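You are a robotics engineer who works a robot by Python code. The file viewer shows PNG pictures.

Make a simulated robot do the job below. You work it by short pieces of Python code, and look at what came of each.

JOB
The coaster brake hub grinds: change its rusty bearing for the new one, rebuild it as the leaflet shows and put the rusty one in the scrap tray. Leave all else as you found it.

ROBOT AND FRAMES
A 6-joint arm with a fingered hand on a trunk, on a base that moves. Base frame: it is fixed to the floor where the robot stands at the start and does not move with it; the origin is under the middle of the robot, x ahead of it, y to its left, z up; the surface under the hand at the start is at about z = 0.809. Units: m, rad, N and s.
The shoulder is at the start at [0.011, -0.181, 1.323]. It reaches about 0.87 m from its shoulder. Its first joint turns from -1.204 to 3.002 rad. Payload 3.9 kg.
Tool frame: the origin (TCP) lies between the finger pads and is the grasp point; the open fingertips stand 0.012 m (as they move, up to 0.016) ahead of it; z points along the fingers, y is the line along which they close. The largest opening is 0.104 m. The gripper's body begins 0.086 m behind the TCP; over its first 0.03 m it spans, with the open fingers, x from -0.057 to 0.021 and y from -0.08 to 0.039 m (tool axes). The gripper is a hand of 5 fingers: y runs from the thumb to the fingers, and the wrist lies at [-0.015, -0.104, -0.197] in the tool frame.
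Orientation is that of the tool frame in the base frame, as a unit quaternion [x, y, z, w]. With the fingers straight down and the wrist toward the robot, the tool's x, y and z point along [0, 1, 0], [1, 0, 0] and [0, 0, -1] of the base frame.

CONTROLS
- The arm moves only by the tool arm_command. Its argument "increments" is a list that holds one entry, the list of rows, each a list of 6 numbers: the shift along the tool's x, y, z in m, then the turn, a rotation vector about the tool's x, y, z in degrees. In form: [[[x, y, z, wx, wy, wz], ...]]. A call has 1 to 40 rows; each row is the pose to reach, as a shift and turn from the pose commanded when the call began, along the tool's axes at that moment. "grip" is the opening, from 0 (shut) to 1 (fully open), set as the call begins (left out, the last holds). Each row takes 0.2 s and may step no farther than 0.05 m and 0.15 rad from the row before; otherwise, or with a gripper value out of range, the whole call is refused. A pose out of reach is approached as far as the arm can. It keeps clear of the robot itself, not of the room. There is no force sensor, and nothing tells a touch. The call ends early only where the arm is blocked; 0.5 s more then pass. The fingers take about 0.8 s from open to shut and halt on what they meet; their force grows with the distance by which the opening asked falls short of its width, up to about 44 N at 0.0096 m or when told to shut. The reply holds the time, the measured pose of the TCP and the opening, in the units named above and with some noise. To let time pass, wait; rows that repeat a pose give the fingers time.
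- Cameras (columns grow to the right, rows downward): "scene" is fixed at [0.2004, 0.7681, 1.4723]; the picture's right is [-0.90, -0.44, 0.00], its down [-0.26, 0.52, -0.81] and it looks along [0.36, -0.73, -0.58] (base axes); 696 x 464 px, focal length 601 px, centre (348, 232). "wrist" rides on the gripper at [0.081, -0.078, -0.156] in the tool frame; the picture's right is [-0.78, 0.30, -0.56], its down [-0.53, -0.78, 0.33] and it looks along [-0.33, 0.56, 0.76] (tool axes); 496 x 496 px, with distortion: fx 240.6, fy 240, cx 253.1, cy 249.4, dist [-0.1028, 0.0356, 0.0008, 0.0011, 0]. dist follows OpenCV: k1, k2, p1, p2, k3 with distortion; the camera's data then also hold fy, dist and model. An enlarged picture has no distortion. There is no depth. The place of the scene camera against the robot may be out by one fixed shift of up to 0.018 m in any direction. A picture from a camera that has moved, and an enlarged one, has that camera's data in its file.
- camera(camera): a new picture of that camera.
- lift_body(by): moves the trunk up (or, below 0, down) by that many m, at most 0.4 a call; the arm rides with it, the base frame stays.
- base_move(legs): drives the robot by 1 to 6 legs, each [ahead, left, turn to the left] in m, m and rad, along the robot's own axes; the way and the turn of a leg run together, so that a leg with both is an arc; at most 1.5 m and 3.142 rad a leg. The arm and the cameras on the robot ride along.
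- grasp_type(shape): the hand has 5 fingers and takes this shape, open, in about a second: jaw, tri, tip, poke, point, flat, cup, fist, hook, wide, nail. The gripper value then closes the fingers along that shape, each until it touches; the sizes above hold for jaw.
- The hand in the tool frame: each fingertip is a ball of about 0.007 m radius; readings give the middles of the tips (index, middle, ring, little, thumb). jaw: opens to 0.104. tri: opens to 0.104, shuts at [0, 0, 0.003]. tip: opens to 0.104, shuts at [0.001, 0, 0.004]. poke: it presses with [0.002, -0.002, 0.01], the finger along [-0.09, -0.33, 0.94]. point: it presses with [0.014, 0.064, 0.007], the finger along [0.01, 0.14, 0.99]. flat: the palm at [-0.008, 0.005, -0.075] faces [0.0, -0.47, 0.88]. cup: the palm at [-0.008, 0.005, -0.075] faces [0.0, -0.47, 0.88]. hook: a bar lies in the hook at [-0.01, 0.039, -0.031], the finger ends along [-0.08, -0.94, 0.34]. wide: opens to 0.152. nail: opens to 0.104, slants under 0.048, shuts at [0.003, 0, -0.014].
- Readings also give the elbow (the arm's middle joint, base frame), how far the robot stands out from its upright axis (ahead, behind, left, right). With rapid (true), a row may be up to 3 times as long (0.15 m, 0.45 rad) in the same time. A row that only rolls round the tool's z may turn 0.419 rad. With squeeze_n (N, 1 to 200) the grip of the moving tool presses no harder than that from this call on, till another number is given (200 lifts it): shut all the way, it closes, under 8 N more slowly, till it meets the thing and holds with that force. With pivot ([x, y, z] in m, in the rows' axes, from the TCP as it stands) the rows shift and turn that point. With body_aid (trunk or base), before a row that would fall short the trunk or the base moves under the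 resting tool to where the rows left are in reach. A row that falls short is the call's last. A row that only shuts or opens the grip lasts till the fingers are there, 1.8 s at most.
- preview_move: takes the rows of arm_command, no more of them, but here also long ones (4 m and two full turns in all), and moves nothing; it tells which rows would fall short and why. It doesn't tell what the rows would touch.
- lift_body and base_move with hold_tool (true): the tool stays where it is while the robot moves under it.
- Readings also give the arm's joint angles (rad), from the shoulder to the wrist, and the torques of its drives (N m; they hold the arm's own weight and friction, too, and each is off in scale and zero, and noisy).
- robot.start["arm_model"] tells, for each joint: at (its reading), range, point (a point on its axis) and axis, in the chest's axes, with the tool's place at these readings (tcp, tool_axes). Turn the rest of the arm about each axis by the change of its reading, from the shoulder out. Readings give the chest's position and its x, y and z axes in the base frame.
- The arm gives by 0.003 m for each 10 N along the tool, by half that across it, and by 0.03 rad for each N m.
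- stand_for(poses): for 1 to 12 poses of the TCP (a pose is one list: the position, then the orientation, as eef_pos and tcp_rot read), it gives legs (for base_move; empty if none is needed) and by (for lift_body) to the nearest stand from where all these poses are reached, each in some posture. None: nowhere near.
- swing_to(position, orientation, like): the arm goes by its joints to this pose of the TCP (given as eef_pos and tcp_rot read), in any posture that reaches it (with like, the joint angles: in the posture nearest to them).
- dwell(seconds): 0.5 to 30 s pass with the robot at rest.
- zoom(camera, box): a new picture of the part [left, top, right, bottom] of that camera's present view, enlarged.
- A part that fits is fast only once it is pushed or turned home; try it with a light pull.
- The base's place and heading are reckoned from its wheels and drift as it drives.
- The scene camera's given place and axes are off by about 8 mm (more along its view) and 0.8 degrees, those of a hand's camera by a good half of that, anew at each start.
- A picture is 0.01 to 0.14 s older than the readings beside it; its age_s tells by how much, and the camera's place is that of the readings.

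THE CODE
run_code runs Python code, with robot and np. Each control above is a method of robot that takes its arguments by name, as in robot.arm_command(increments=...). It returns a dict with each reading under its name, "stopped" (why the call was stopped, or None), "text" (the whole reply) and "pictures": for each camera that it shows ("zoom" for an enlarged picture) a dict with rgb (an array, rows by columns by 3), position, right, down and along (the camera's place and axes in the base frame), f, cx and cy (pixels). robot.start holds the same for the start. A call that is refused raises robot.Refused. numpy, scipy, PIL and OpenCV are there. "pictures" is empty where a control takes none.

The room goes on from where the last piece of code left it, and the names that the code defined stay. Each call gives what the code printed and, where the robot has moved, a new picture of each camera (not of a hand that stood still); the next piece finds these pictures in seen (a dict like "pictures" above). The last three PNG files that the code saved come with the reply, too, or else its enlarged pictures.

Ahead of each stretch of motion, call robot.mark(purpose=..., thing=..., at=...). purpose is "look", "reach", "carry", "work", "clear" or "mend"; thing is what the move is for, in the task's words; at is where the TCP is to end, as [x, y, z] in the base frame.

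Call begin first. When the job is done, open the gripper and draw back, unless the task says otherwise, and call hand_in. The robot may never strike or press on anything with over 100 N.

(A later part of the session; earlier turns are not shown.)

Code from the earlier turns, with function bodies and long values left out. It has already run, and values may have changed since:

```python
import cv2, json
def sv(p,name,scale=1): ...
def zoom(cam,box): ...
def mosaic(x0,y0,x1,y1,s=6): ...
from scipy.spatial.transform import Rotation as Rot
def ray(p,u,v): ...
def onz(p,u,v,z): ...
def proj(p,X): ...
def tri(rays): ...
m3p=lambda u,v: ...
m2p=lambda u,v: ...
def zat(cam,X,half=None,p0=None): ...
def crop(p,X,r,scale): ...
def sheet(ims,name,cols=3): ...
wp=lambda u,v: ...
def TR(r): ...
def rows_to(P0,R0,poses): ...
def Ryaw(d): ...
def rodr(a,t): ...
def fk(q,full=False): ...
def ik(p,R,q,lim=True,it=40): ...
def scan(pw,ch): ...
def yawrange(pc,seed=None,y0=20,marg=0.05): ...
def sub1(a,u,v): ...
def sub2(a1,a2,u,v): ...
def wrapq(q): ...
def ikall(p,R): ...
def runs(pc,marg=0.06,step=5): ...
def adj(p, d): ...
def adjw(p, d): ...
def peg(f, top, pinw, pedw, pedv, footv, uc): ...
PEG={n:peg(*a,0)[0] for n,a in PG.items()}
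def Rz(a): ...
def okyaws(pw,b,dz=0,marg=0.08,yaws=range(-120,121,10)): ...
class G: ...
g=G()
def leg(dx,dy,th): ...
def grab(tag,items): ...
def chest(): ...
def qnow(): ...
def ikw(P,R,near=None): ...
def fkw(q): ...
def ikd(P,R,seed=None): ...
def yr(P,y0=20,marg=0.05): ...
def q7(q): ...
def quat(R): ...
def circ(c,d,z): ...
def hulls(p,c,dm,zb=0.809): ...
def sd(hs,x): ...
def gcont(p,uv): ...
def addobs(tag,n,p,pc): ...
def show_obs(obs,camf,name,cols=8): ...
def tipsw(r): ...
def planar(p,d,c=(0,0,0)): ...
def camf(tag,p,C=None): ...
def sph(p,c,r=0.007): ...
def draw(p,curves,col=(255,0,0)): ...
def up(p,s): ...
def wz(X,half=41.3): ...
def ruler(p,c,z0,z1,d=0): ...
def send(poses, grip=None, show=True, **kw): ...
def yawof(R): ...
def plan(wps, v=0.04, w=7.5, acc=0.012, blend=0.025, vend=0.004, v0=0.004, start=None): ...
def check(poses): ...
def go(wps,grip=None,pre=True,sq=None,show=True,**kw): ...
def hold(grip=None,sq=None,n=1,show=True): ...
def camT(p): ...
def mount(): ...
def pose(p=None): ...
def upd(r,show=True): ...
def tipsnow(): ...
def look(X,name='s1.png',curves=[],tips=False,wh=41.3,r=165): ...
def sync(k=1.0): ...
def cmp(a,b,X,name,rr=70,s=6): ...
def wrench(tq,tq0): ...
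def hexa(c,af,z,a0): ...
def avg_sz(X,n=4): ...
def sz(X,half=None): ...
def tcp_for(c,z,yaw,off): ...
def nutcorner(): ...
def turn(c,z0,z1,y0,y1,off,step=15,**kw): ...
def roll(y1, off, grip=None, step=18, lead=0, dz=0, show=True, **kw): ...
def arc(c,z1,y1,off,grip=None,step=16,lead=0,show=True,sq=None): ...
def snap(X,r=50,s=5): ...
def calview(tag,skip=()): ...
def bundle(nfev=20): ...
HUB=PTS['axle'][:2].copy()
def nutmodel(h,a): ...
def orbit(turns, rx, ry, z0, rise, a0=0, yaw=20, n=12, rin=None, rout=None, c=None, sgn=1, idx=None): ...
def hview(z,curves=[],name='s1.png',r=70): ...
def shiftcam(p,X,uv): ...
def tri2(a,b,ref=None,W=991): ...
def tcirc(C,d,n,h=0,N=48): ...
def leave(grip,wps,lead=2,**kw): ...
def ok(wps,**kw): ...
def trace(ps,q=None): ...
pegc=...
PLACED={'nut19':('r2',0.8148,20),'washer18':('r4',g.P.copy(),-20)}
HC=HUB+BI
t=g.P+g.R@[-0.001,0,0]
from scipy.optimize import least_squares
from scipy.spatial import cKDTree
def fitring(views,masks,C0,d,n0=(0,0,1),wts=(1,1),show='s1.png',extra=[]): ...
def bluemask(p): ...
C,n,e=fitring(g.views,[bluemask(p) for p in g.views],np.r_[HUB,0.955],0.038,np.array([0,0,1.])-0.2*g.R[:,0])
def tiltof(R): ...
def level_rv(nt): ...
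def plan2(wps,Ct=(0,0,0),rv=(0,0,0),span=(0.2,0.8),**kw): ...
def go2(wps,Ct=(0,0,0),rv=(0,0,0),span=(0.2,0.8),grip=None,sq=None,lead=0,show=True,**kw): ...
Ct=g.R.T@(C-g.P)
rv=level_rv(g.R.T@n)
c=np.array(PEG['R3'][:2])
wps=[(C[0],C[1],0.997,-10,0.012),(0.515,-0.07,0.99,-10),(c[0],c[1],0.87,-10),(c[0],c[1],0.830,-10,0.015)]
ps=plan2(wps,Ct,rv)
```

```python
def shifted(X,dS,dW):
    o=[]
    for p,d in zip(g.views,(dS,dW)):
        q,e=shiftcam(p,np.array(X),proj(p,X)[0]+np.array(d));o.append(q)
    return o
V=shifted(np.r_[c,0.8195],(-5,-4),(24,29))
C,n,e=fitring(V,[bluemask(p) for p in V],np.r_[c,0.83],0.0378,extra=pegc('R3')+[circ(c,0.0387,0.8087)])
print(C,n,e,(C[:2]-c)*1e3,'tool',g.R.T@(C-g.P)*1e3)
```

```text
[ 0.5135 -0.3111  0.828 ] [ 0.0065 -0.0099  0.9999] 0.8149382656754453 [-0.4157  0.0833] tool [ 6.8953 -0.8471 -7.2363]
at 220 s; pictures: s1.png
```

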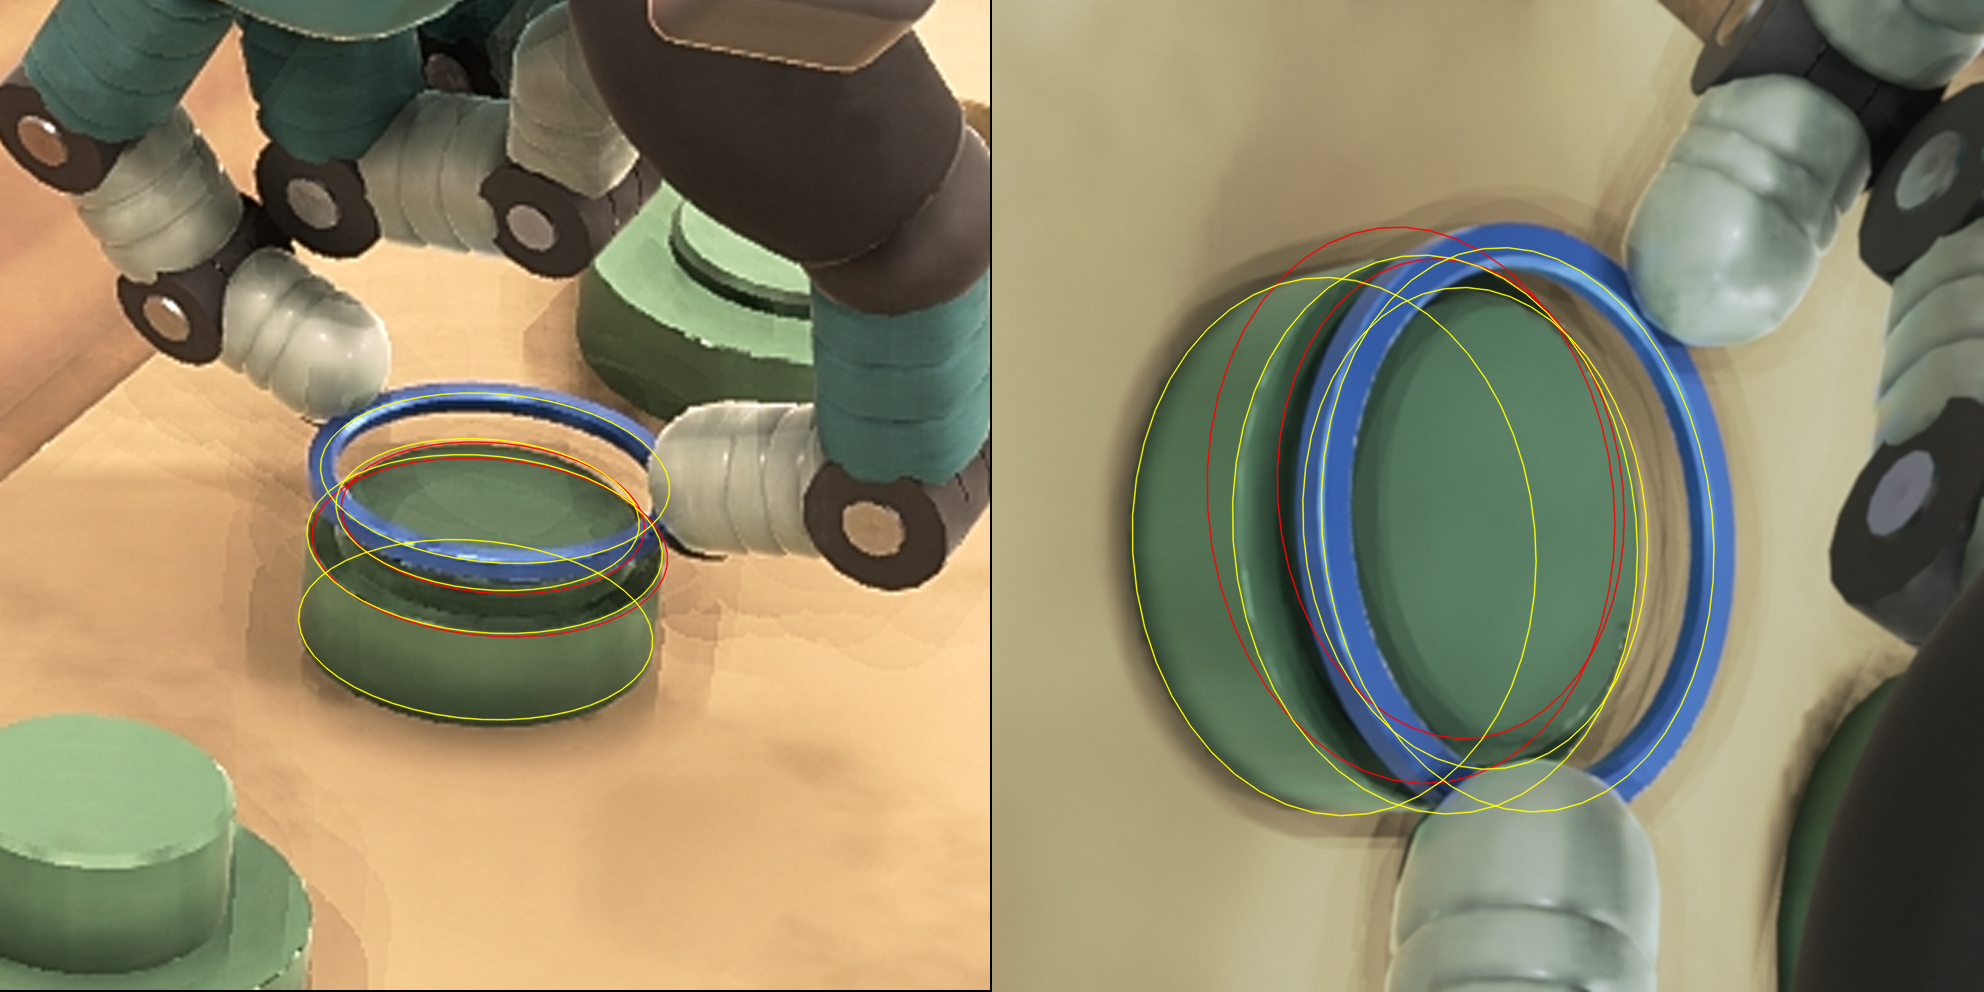

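```python
t=g.P+np.r_[-(C[:2]-c),0.8211-C[2]]
robot.mark(purpose='carry',thing='snap ring',at=t.tolist())
P_=g.P.copy();send([(P_+(t-P_)*np.array([a,a,b]),g.R) for a,b in((0.7,0.2),(1,0.5),(1,0.8),(1,1))])
look(np.r_[c,0.826],r=150,wh=45,name='s1.png')
def topview(p,c,z,R=0.045,s=10):
    n=int(2*R*1e3*s);u=(np.arange(n)+0.5)/s/1e3-R
    # picture up = +x, left = +y
    Xs=c[0]-u[:,None]+0*u[None,:];Ys=c[1]-u[None,:]+0*u[:,None]
    uv=proj(p,np.c_[Xs.ravel(),Ys.ravel(),np.full(n*n,z)])-0.5
    im=cv2.remap(p['rgb'],uv[:,0].reshape(n,n).astype(np.float32),uv[:,1].reshape(n,n).astype(np.float32),cv2.INTER_CUBIC)
    return im
def polar(im,R=0.045,s=10,rs=(17.3,35.25),step=30):
    im=im.copy();m=R*1e3*s
    for a in range(0,360,10):
        d=np.array([-np.sin(np.radians(a)),-np.cos(np.radians(a))]);L=0.93 if a%step else 0.87
        cv2.line(im,tuple((m+d*m*L).astype(int)),tuple((m+d*m).astype(int)),(255,0,0),1,cv2.LINE_AA)
        if a%step==0:cv2.putText(im,str(a),tuple((m+d*m*0.84+[-14,5]).astype(int)),0,0.5,(255,0,0),1,cv2.LINE_AA)
    for r in rs:cv2.circle(im,(int(m*8),int(m*8)),int(r*s*8),(0,200,0),1,cv2.LINE_AA,3)
    return im
ph=camf('S',sz(np.r_[HUB,0.93]))
sheet([polar(topview(ph,HUB,0.9283)),polar(topview(ph,HUB,0.933))],'s2.png')
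```

```text
t 221.4  pos [ 0.513  -0.3179  0.8147] yaw -10.1 err [-0.2  1.7 -1. ] [ 0.32 -0.2   0.05] w 0.0324 tq [3.2, 17.64, 5.18, -0.96, 0.57, -0.03] tips [[1.6, 23.6, -14.2], [-9.2, -4.3, -55.5], [2.5, -25.0, -14.0]]
at 221 s; pictures: scene, wrist, s1.png, s2.png
```

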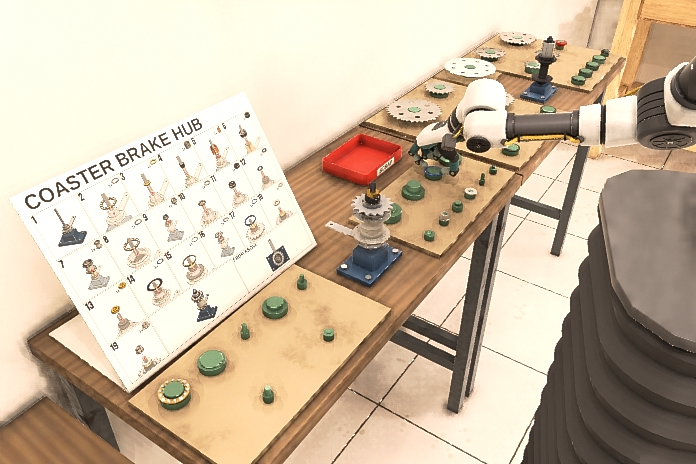

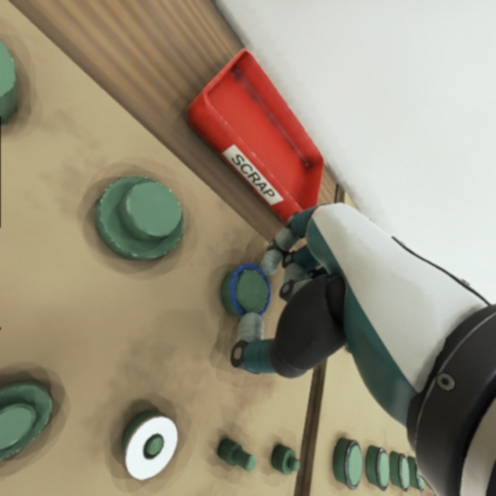

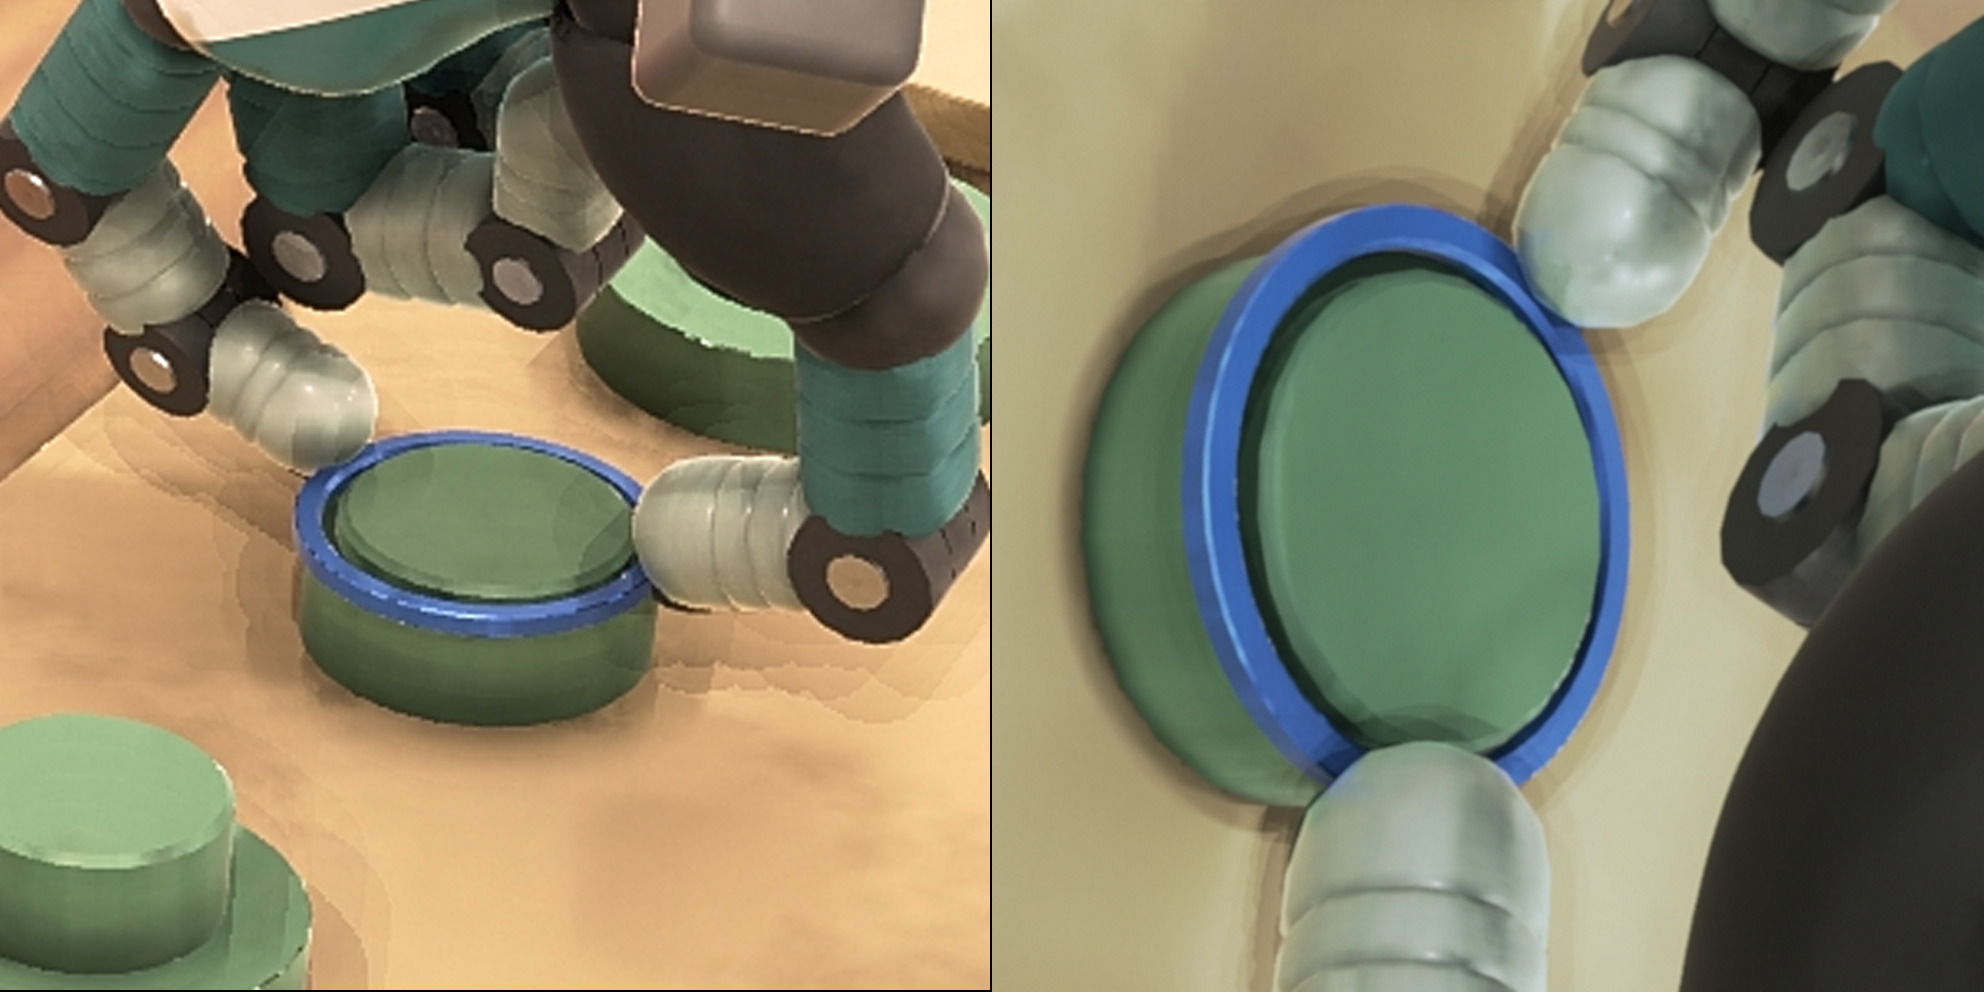

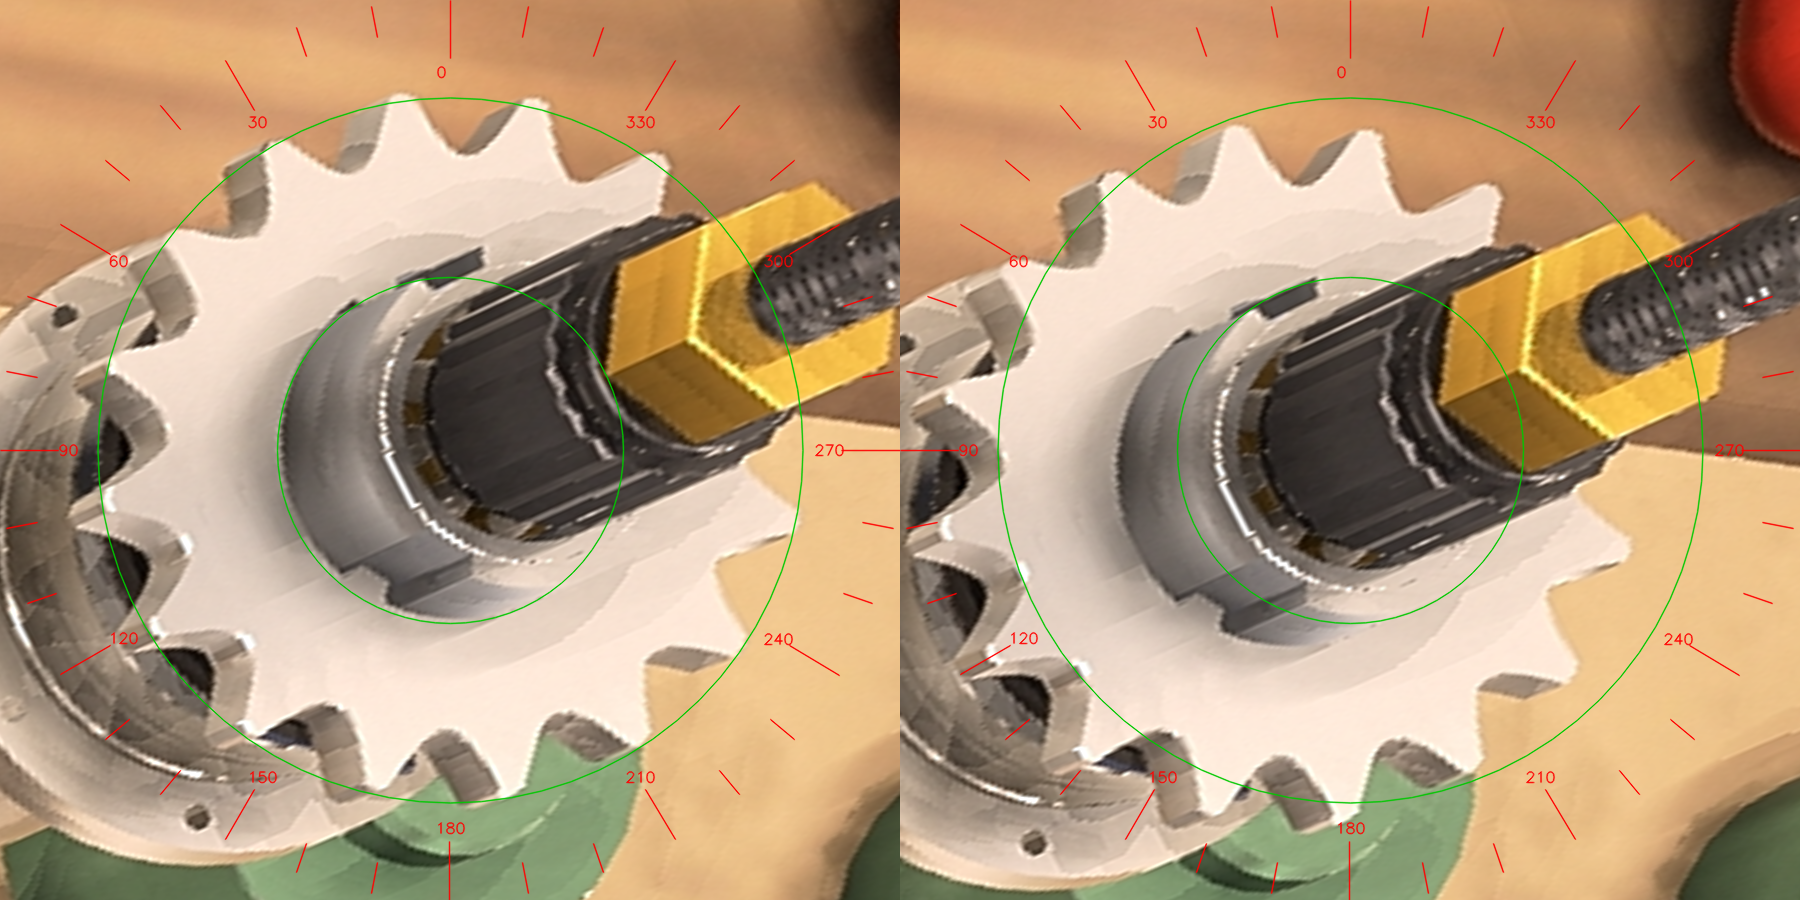

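```python
PLACED['ring17']=('R3',g.P.copy(),-10)
robot.mark(purpose='clear',thing='snap ring',at=[g.P[0],g.P[1],0.86])
hold(0.43,show=False)
t=tcp_for(HC,0.9303,21,(0,0));h=g.P.copy()
robot.mark(purpose='reach',thing='sprocket',at=t.tolist())
go2([(h[0],h[1],0.875,-10),(0.515,-0.08,0.99,10),(t[0],t[1],0.99,21)],span=(0.15,0.7),show=False)
upd(robot.grasp_type(shape='tri'))
go([(*t,21,0.015)],grip=0.84)
look(np.r_[HUB,0.932],tips=True,r=205,wh=70)
```

```text
t 227.6  pos [0.5133 0.0167 0.9901] yaw 21.2 err [0.6 0.9 0.1] [0.15 0.07 0.18] w 0.1004 tq [6.44, 5.38, 6.8, -0.5, 0.97, -0.06] tips [[8.2, 58.3, 3.1], [-8.6, 52.8, 4.6], [1.2, -58.3, 2.0]]
t 229.0  pos [0.5114 0.0162 0.9304] yaw 21.2 err [-1.3  0.4  0.1] [0.26 0.14 0.25] w 0.0873 tq [6.04, 4.74, 7.19, -0.44, 0.95, -0.1] tips [[7.5, 50.8, 4.0], [-9.5, 50.5, 4.8], [-0.2, -51.2, 3.2]]
at 229 s; pictures: scene, wrist, s1.png
```

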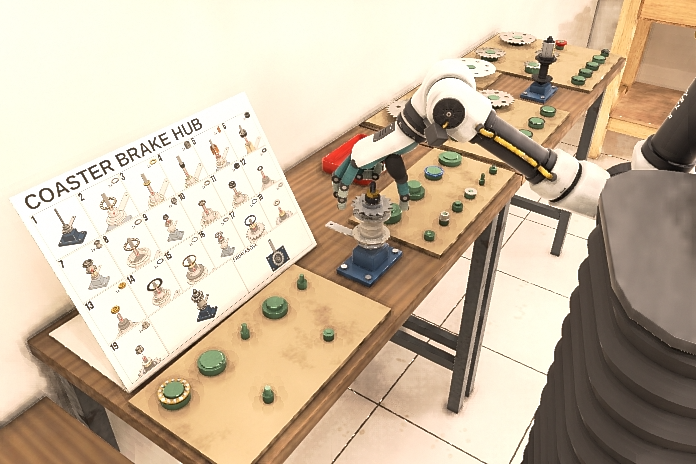

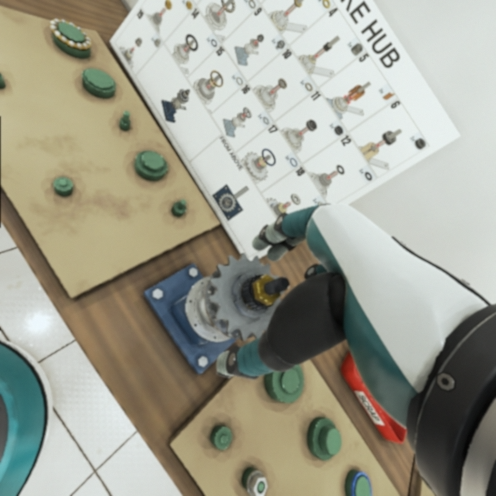

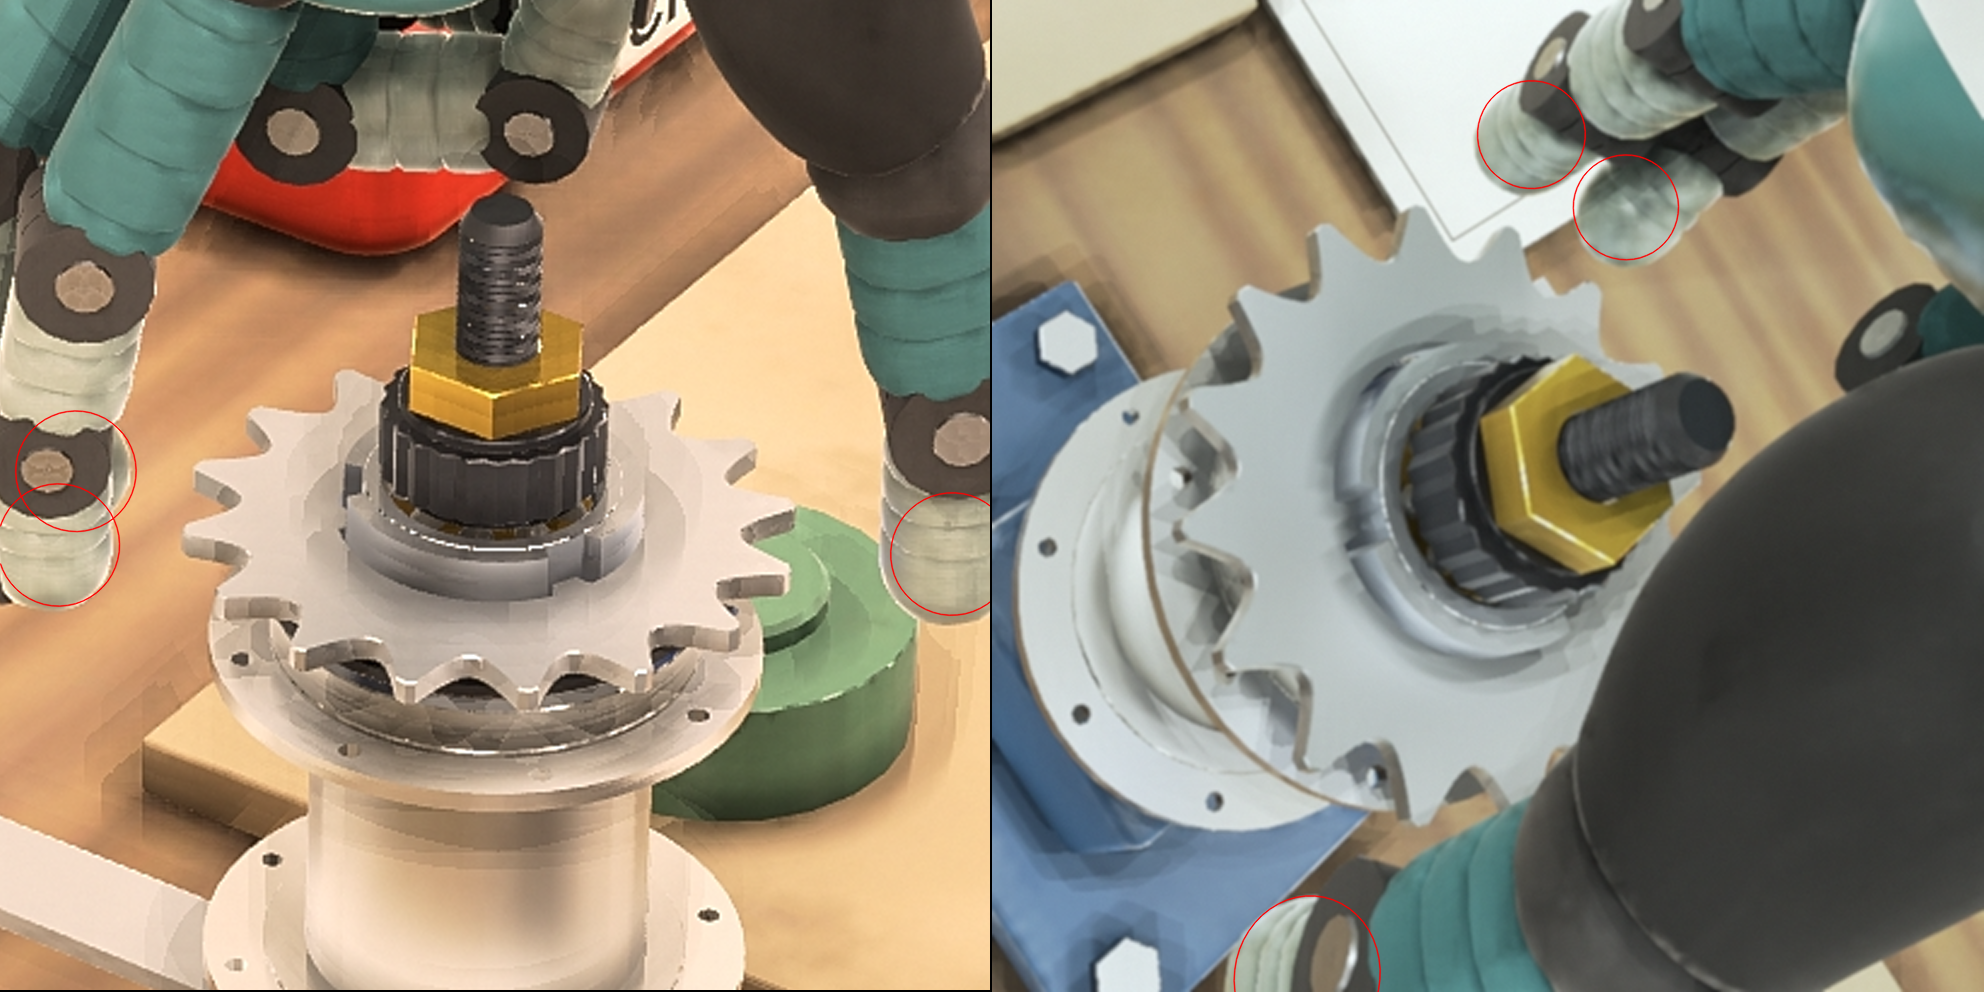

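```python
tq0=np.array(g.r['joint torques'])
hold(0,12)
robot.mark(purpose='carry',thing='sprocket',at=[float(PEG['R1'][0]),float(PEG['R1'][1]),0.83])
h=g.P.copy()
go([(h[0],h[1],0.9415,21,0.003)],v0=0.0015,vend=0.003,pre=False)
print(wrench(g.r['joint torques'],tq0))
look(np.r_[HUB,0.935],tips=False,r=205,wh=70)
```

```text
t 230.6  pos [0.5115 0.0162 0.9306] yaw 21.2 err [-1.2  0.3  0.3] [0.25 0.14 0.23] w 0.0629 tq [6.08, 3.96, 7.22, -0.56, 0.93, -0.06] tips [[9.7, 38.3, 4.2], [-8.7, 38.3, 4.2], [0.2, -39.0, 3.1]]
t 231.9  pos [0.5126 0.0176 0.9393] yaw 21.2 err [-0.1  1.8 -2.2] [ 0.29 -0.13  0.19] w 0.0383 tq [7.9, 4.14, 9.16, -0.52, 1.76, 0.01] tips [[8.5, 24.8, 2.3], [-8.8, 27.0, 3.8], [0.7, -27.1, 3.2]]
[ 1.529   0.8216  4.3938 -0.0556]
at 233 s; pictures: scene, wrist, s1.png
```

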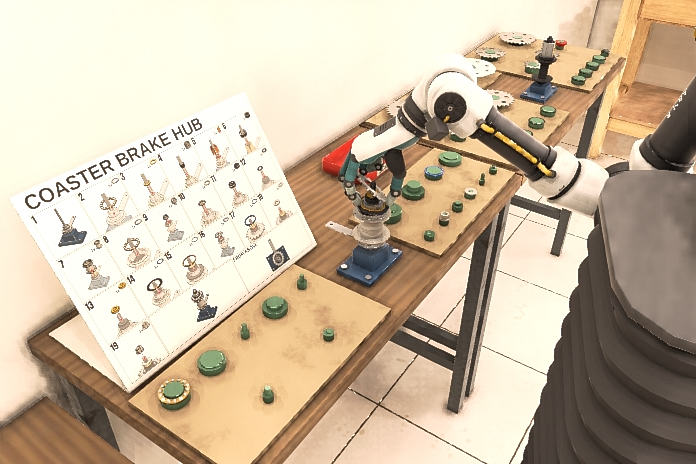

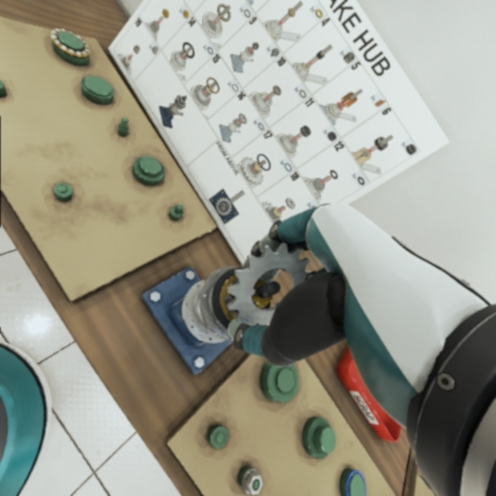

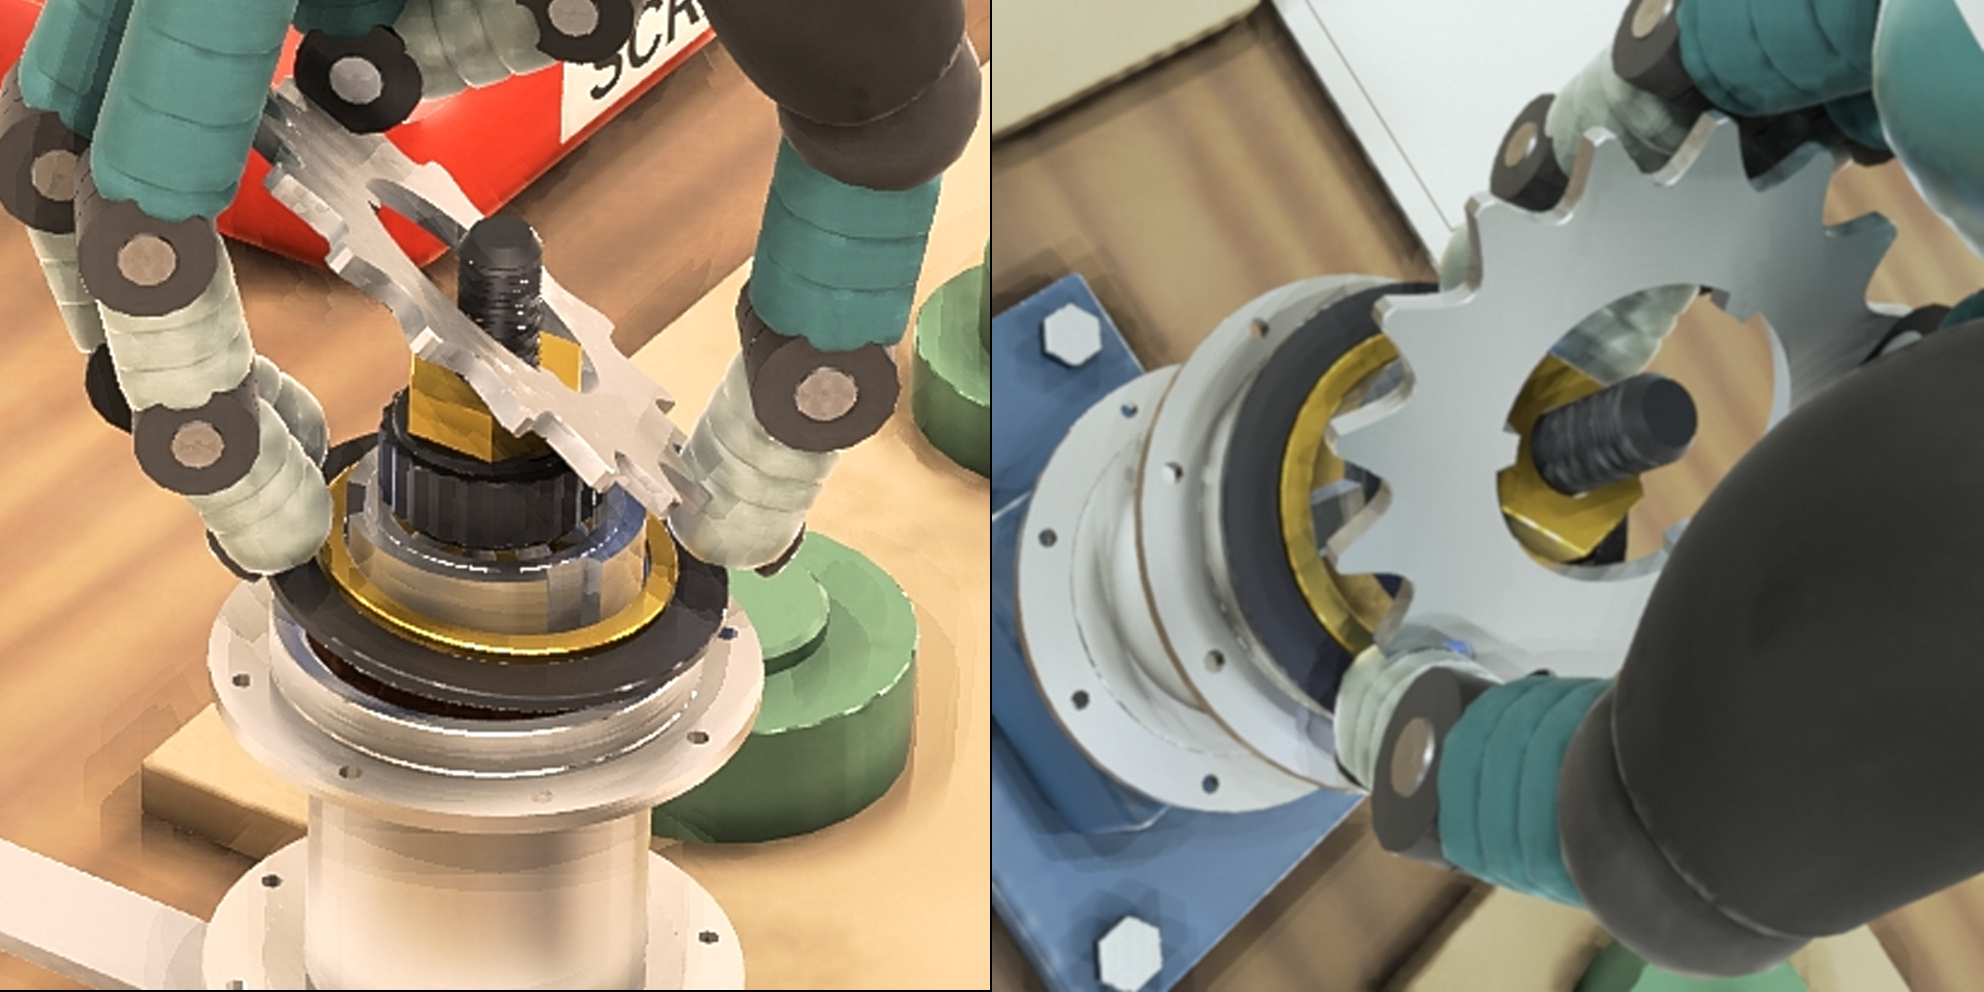

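```python
look(np.r_[HUB,0.945],tips=False,r=205,wh=70)
X=np.r_[HUB,0.918];p=crop(camf('S',sz(X)),X,130,900/130);sheet([p],'s2.png')
print(g.r['fingertips'])
```

```text
[[0.0085, 0.0248, 0.0023], [-0.0088, 0.027, 0.0038], [-0.0256, -0.0049, -0.0661], [-0.0367, -0.0047, -0.0699], [0.0007, -0.0271, 0.0032]]
at 237 s; pictures: s1.png, s2.png
```

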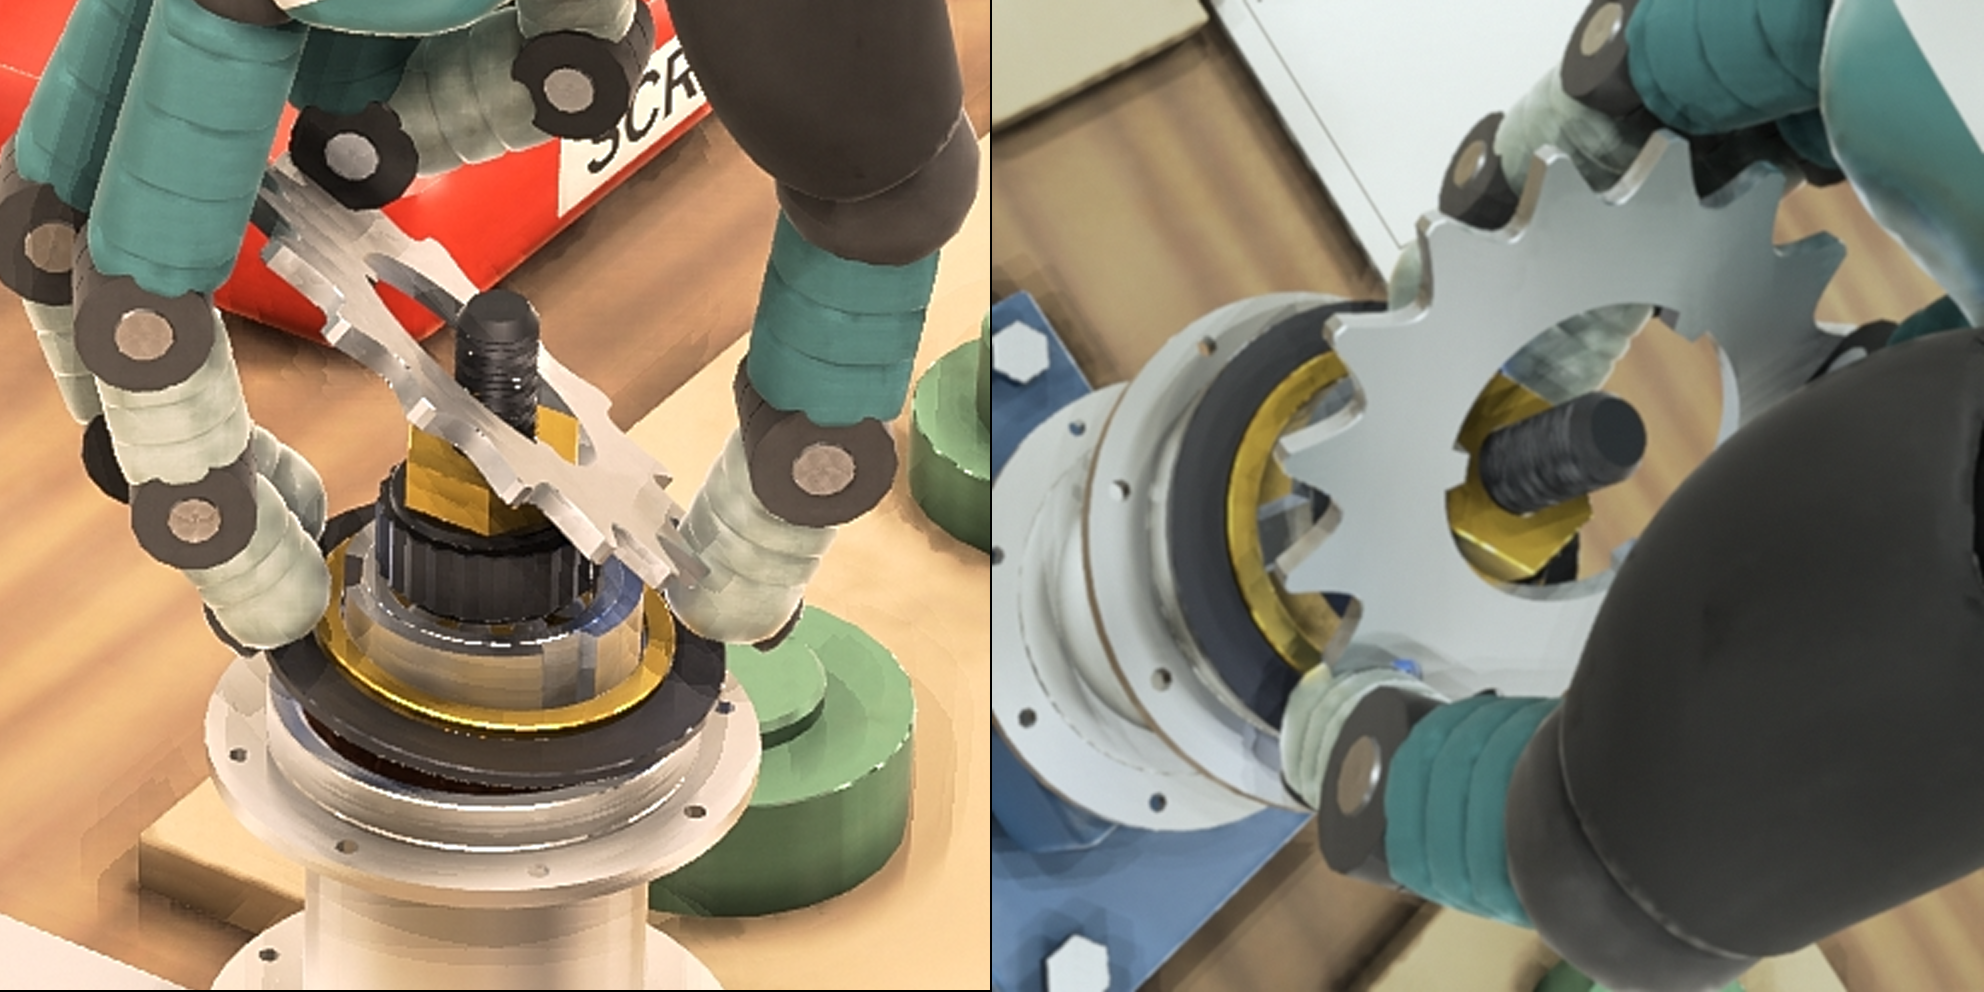

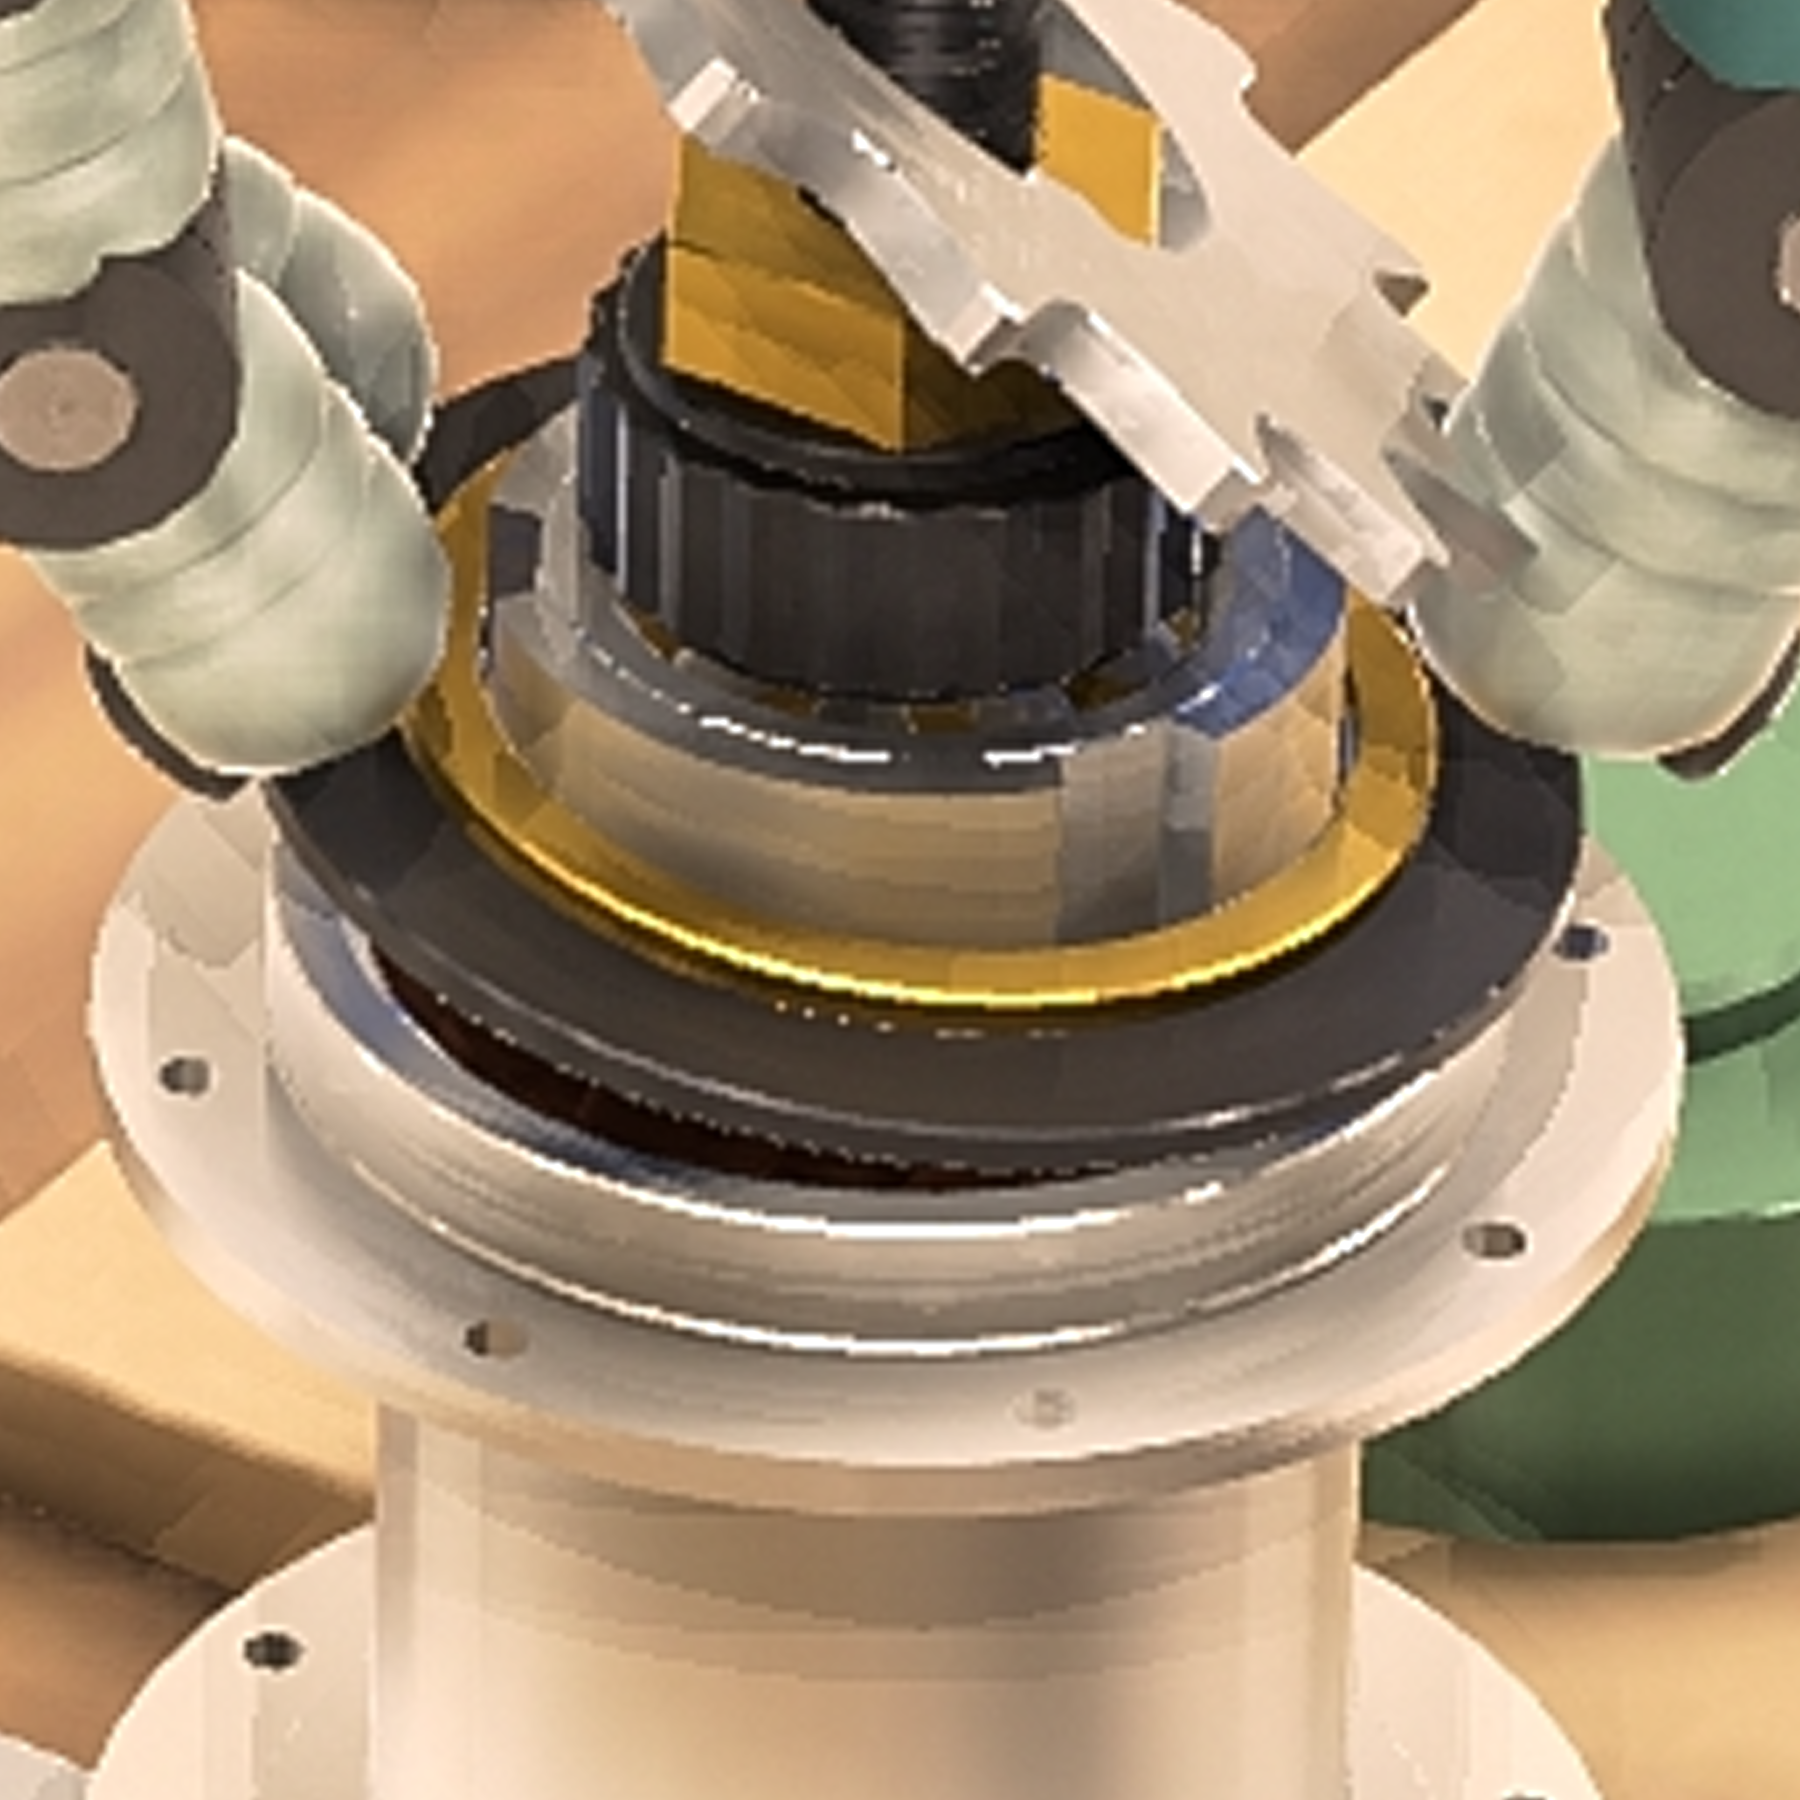

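```python
robot.mark(purpose='mend',thing='sprocket',at=g.P.tolist())
hold(0.47)
look(np.r_[HUB,0.94],tips=False,r=205,wh=70,name='s1.png')
hold(0.565)
look(np.r_[HUB,0.94],tips=False,r=205,wh=70,name='s2.png')
```

```text
t 238.7  pos [0.5145 0.0182 0.9412] yaw 21.3 err [ 1.8  2.3 -0.3] [ 0.29 -0.    0.33] w 0.0486 tq [6.54, 5.2, 6.9, -0.61, 0.97, -0.09] tips [[8.8, 29.6, 4.5], [-8.9, 32.2, 4.8], [0.5, -34.2, 2.9]]
t 239.7  pos [0.5144 0.018  0.9409] yaw 21.3 err [ 1.7  2.2 -0.6] [0.25 0.03 0.32] w 0.0597 tq [6.43, 4.19, 7.06, -0.59, 0.92, -0.07] tips [[8.7, 35.7, 4.2], [-8.2, 37.2, 3.1], [-0.4, -38.0, 3.2]]
at 240 s; pictures: scene, wrist, s1.png, s2.png
```

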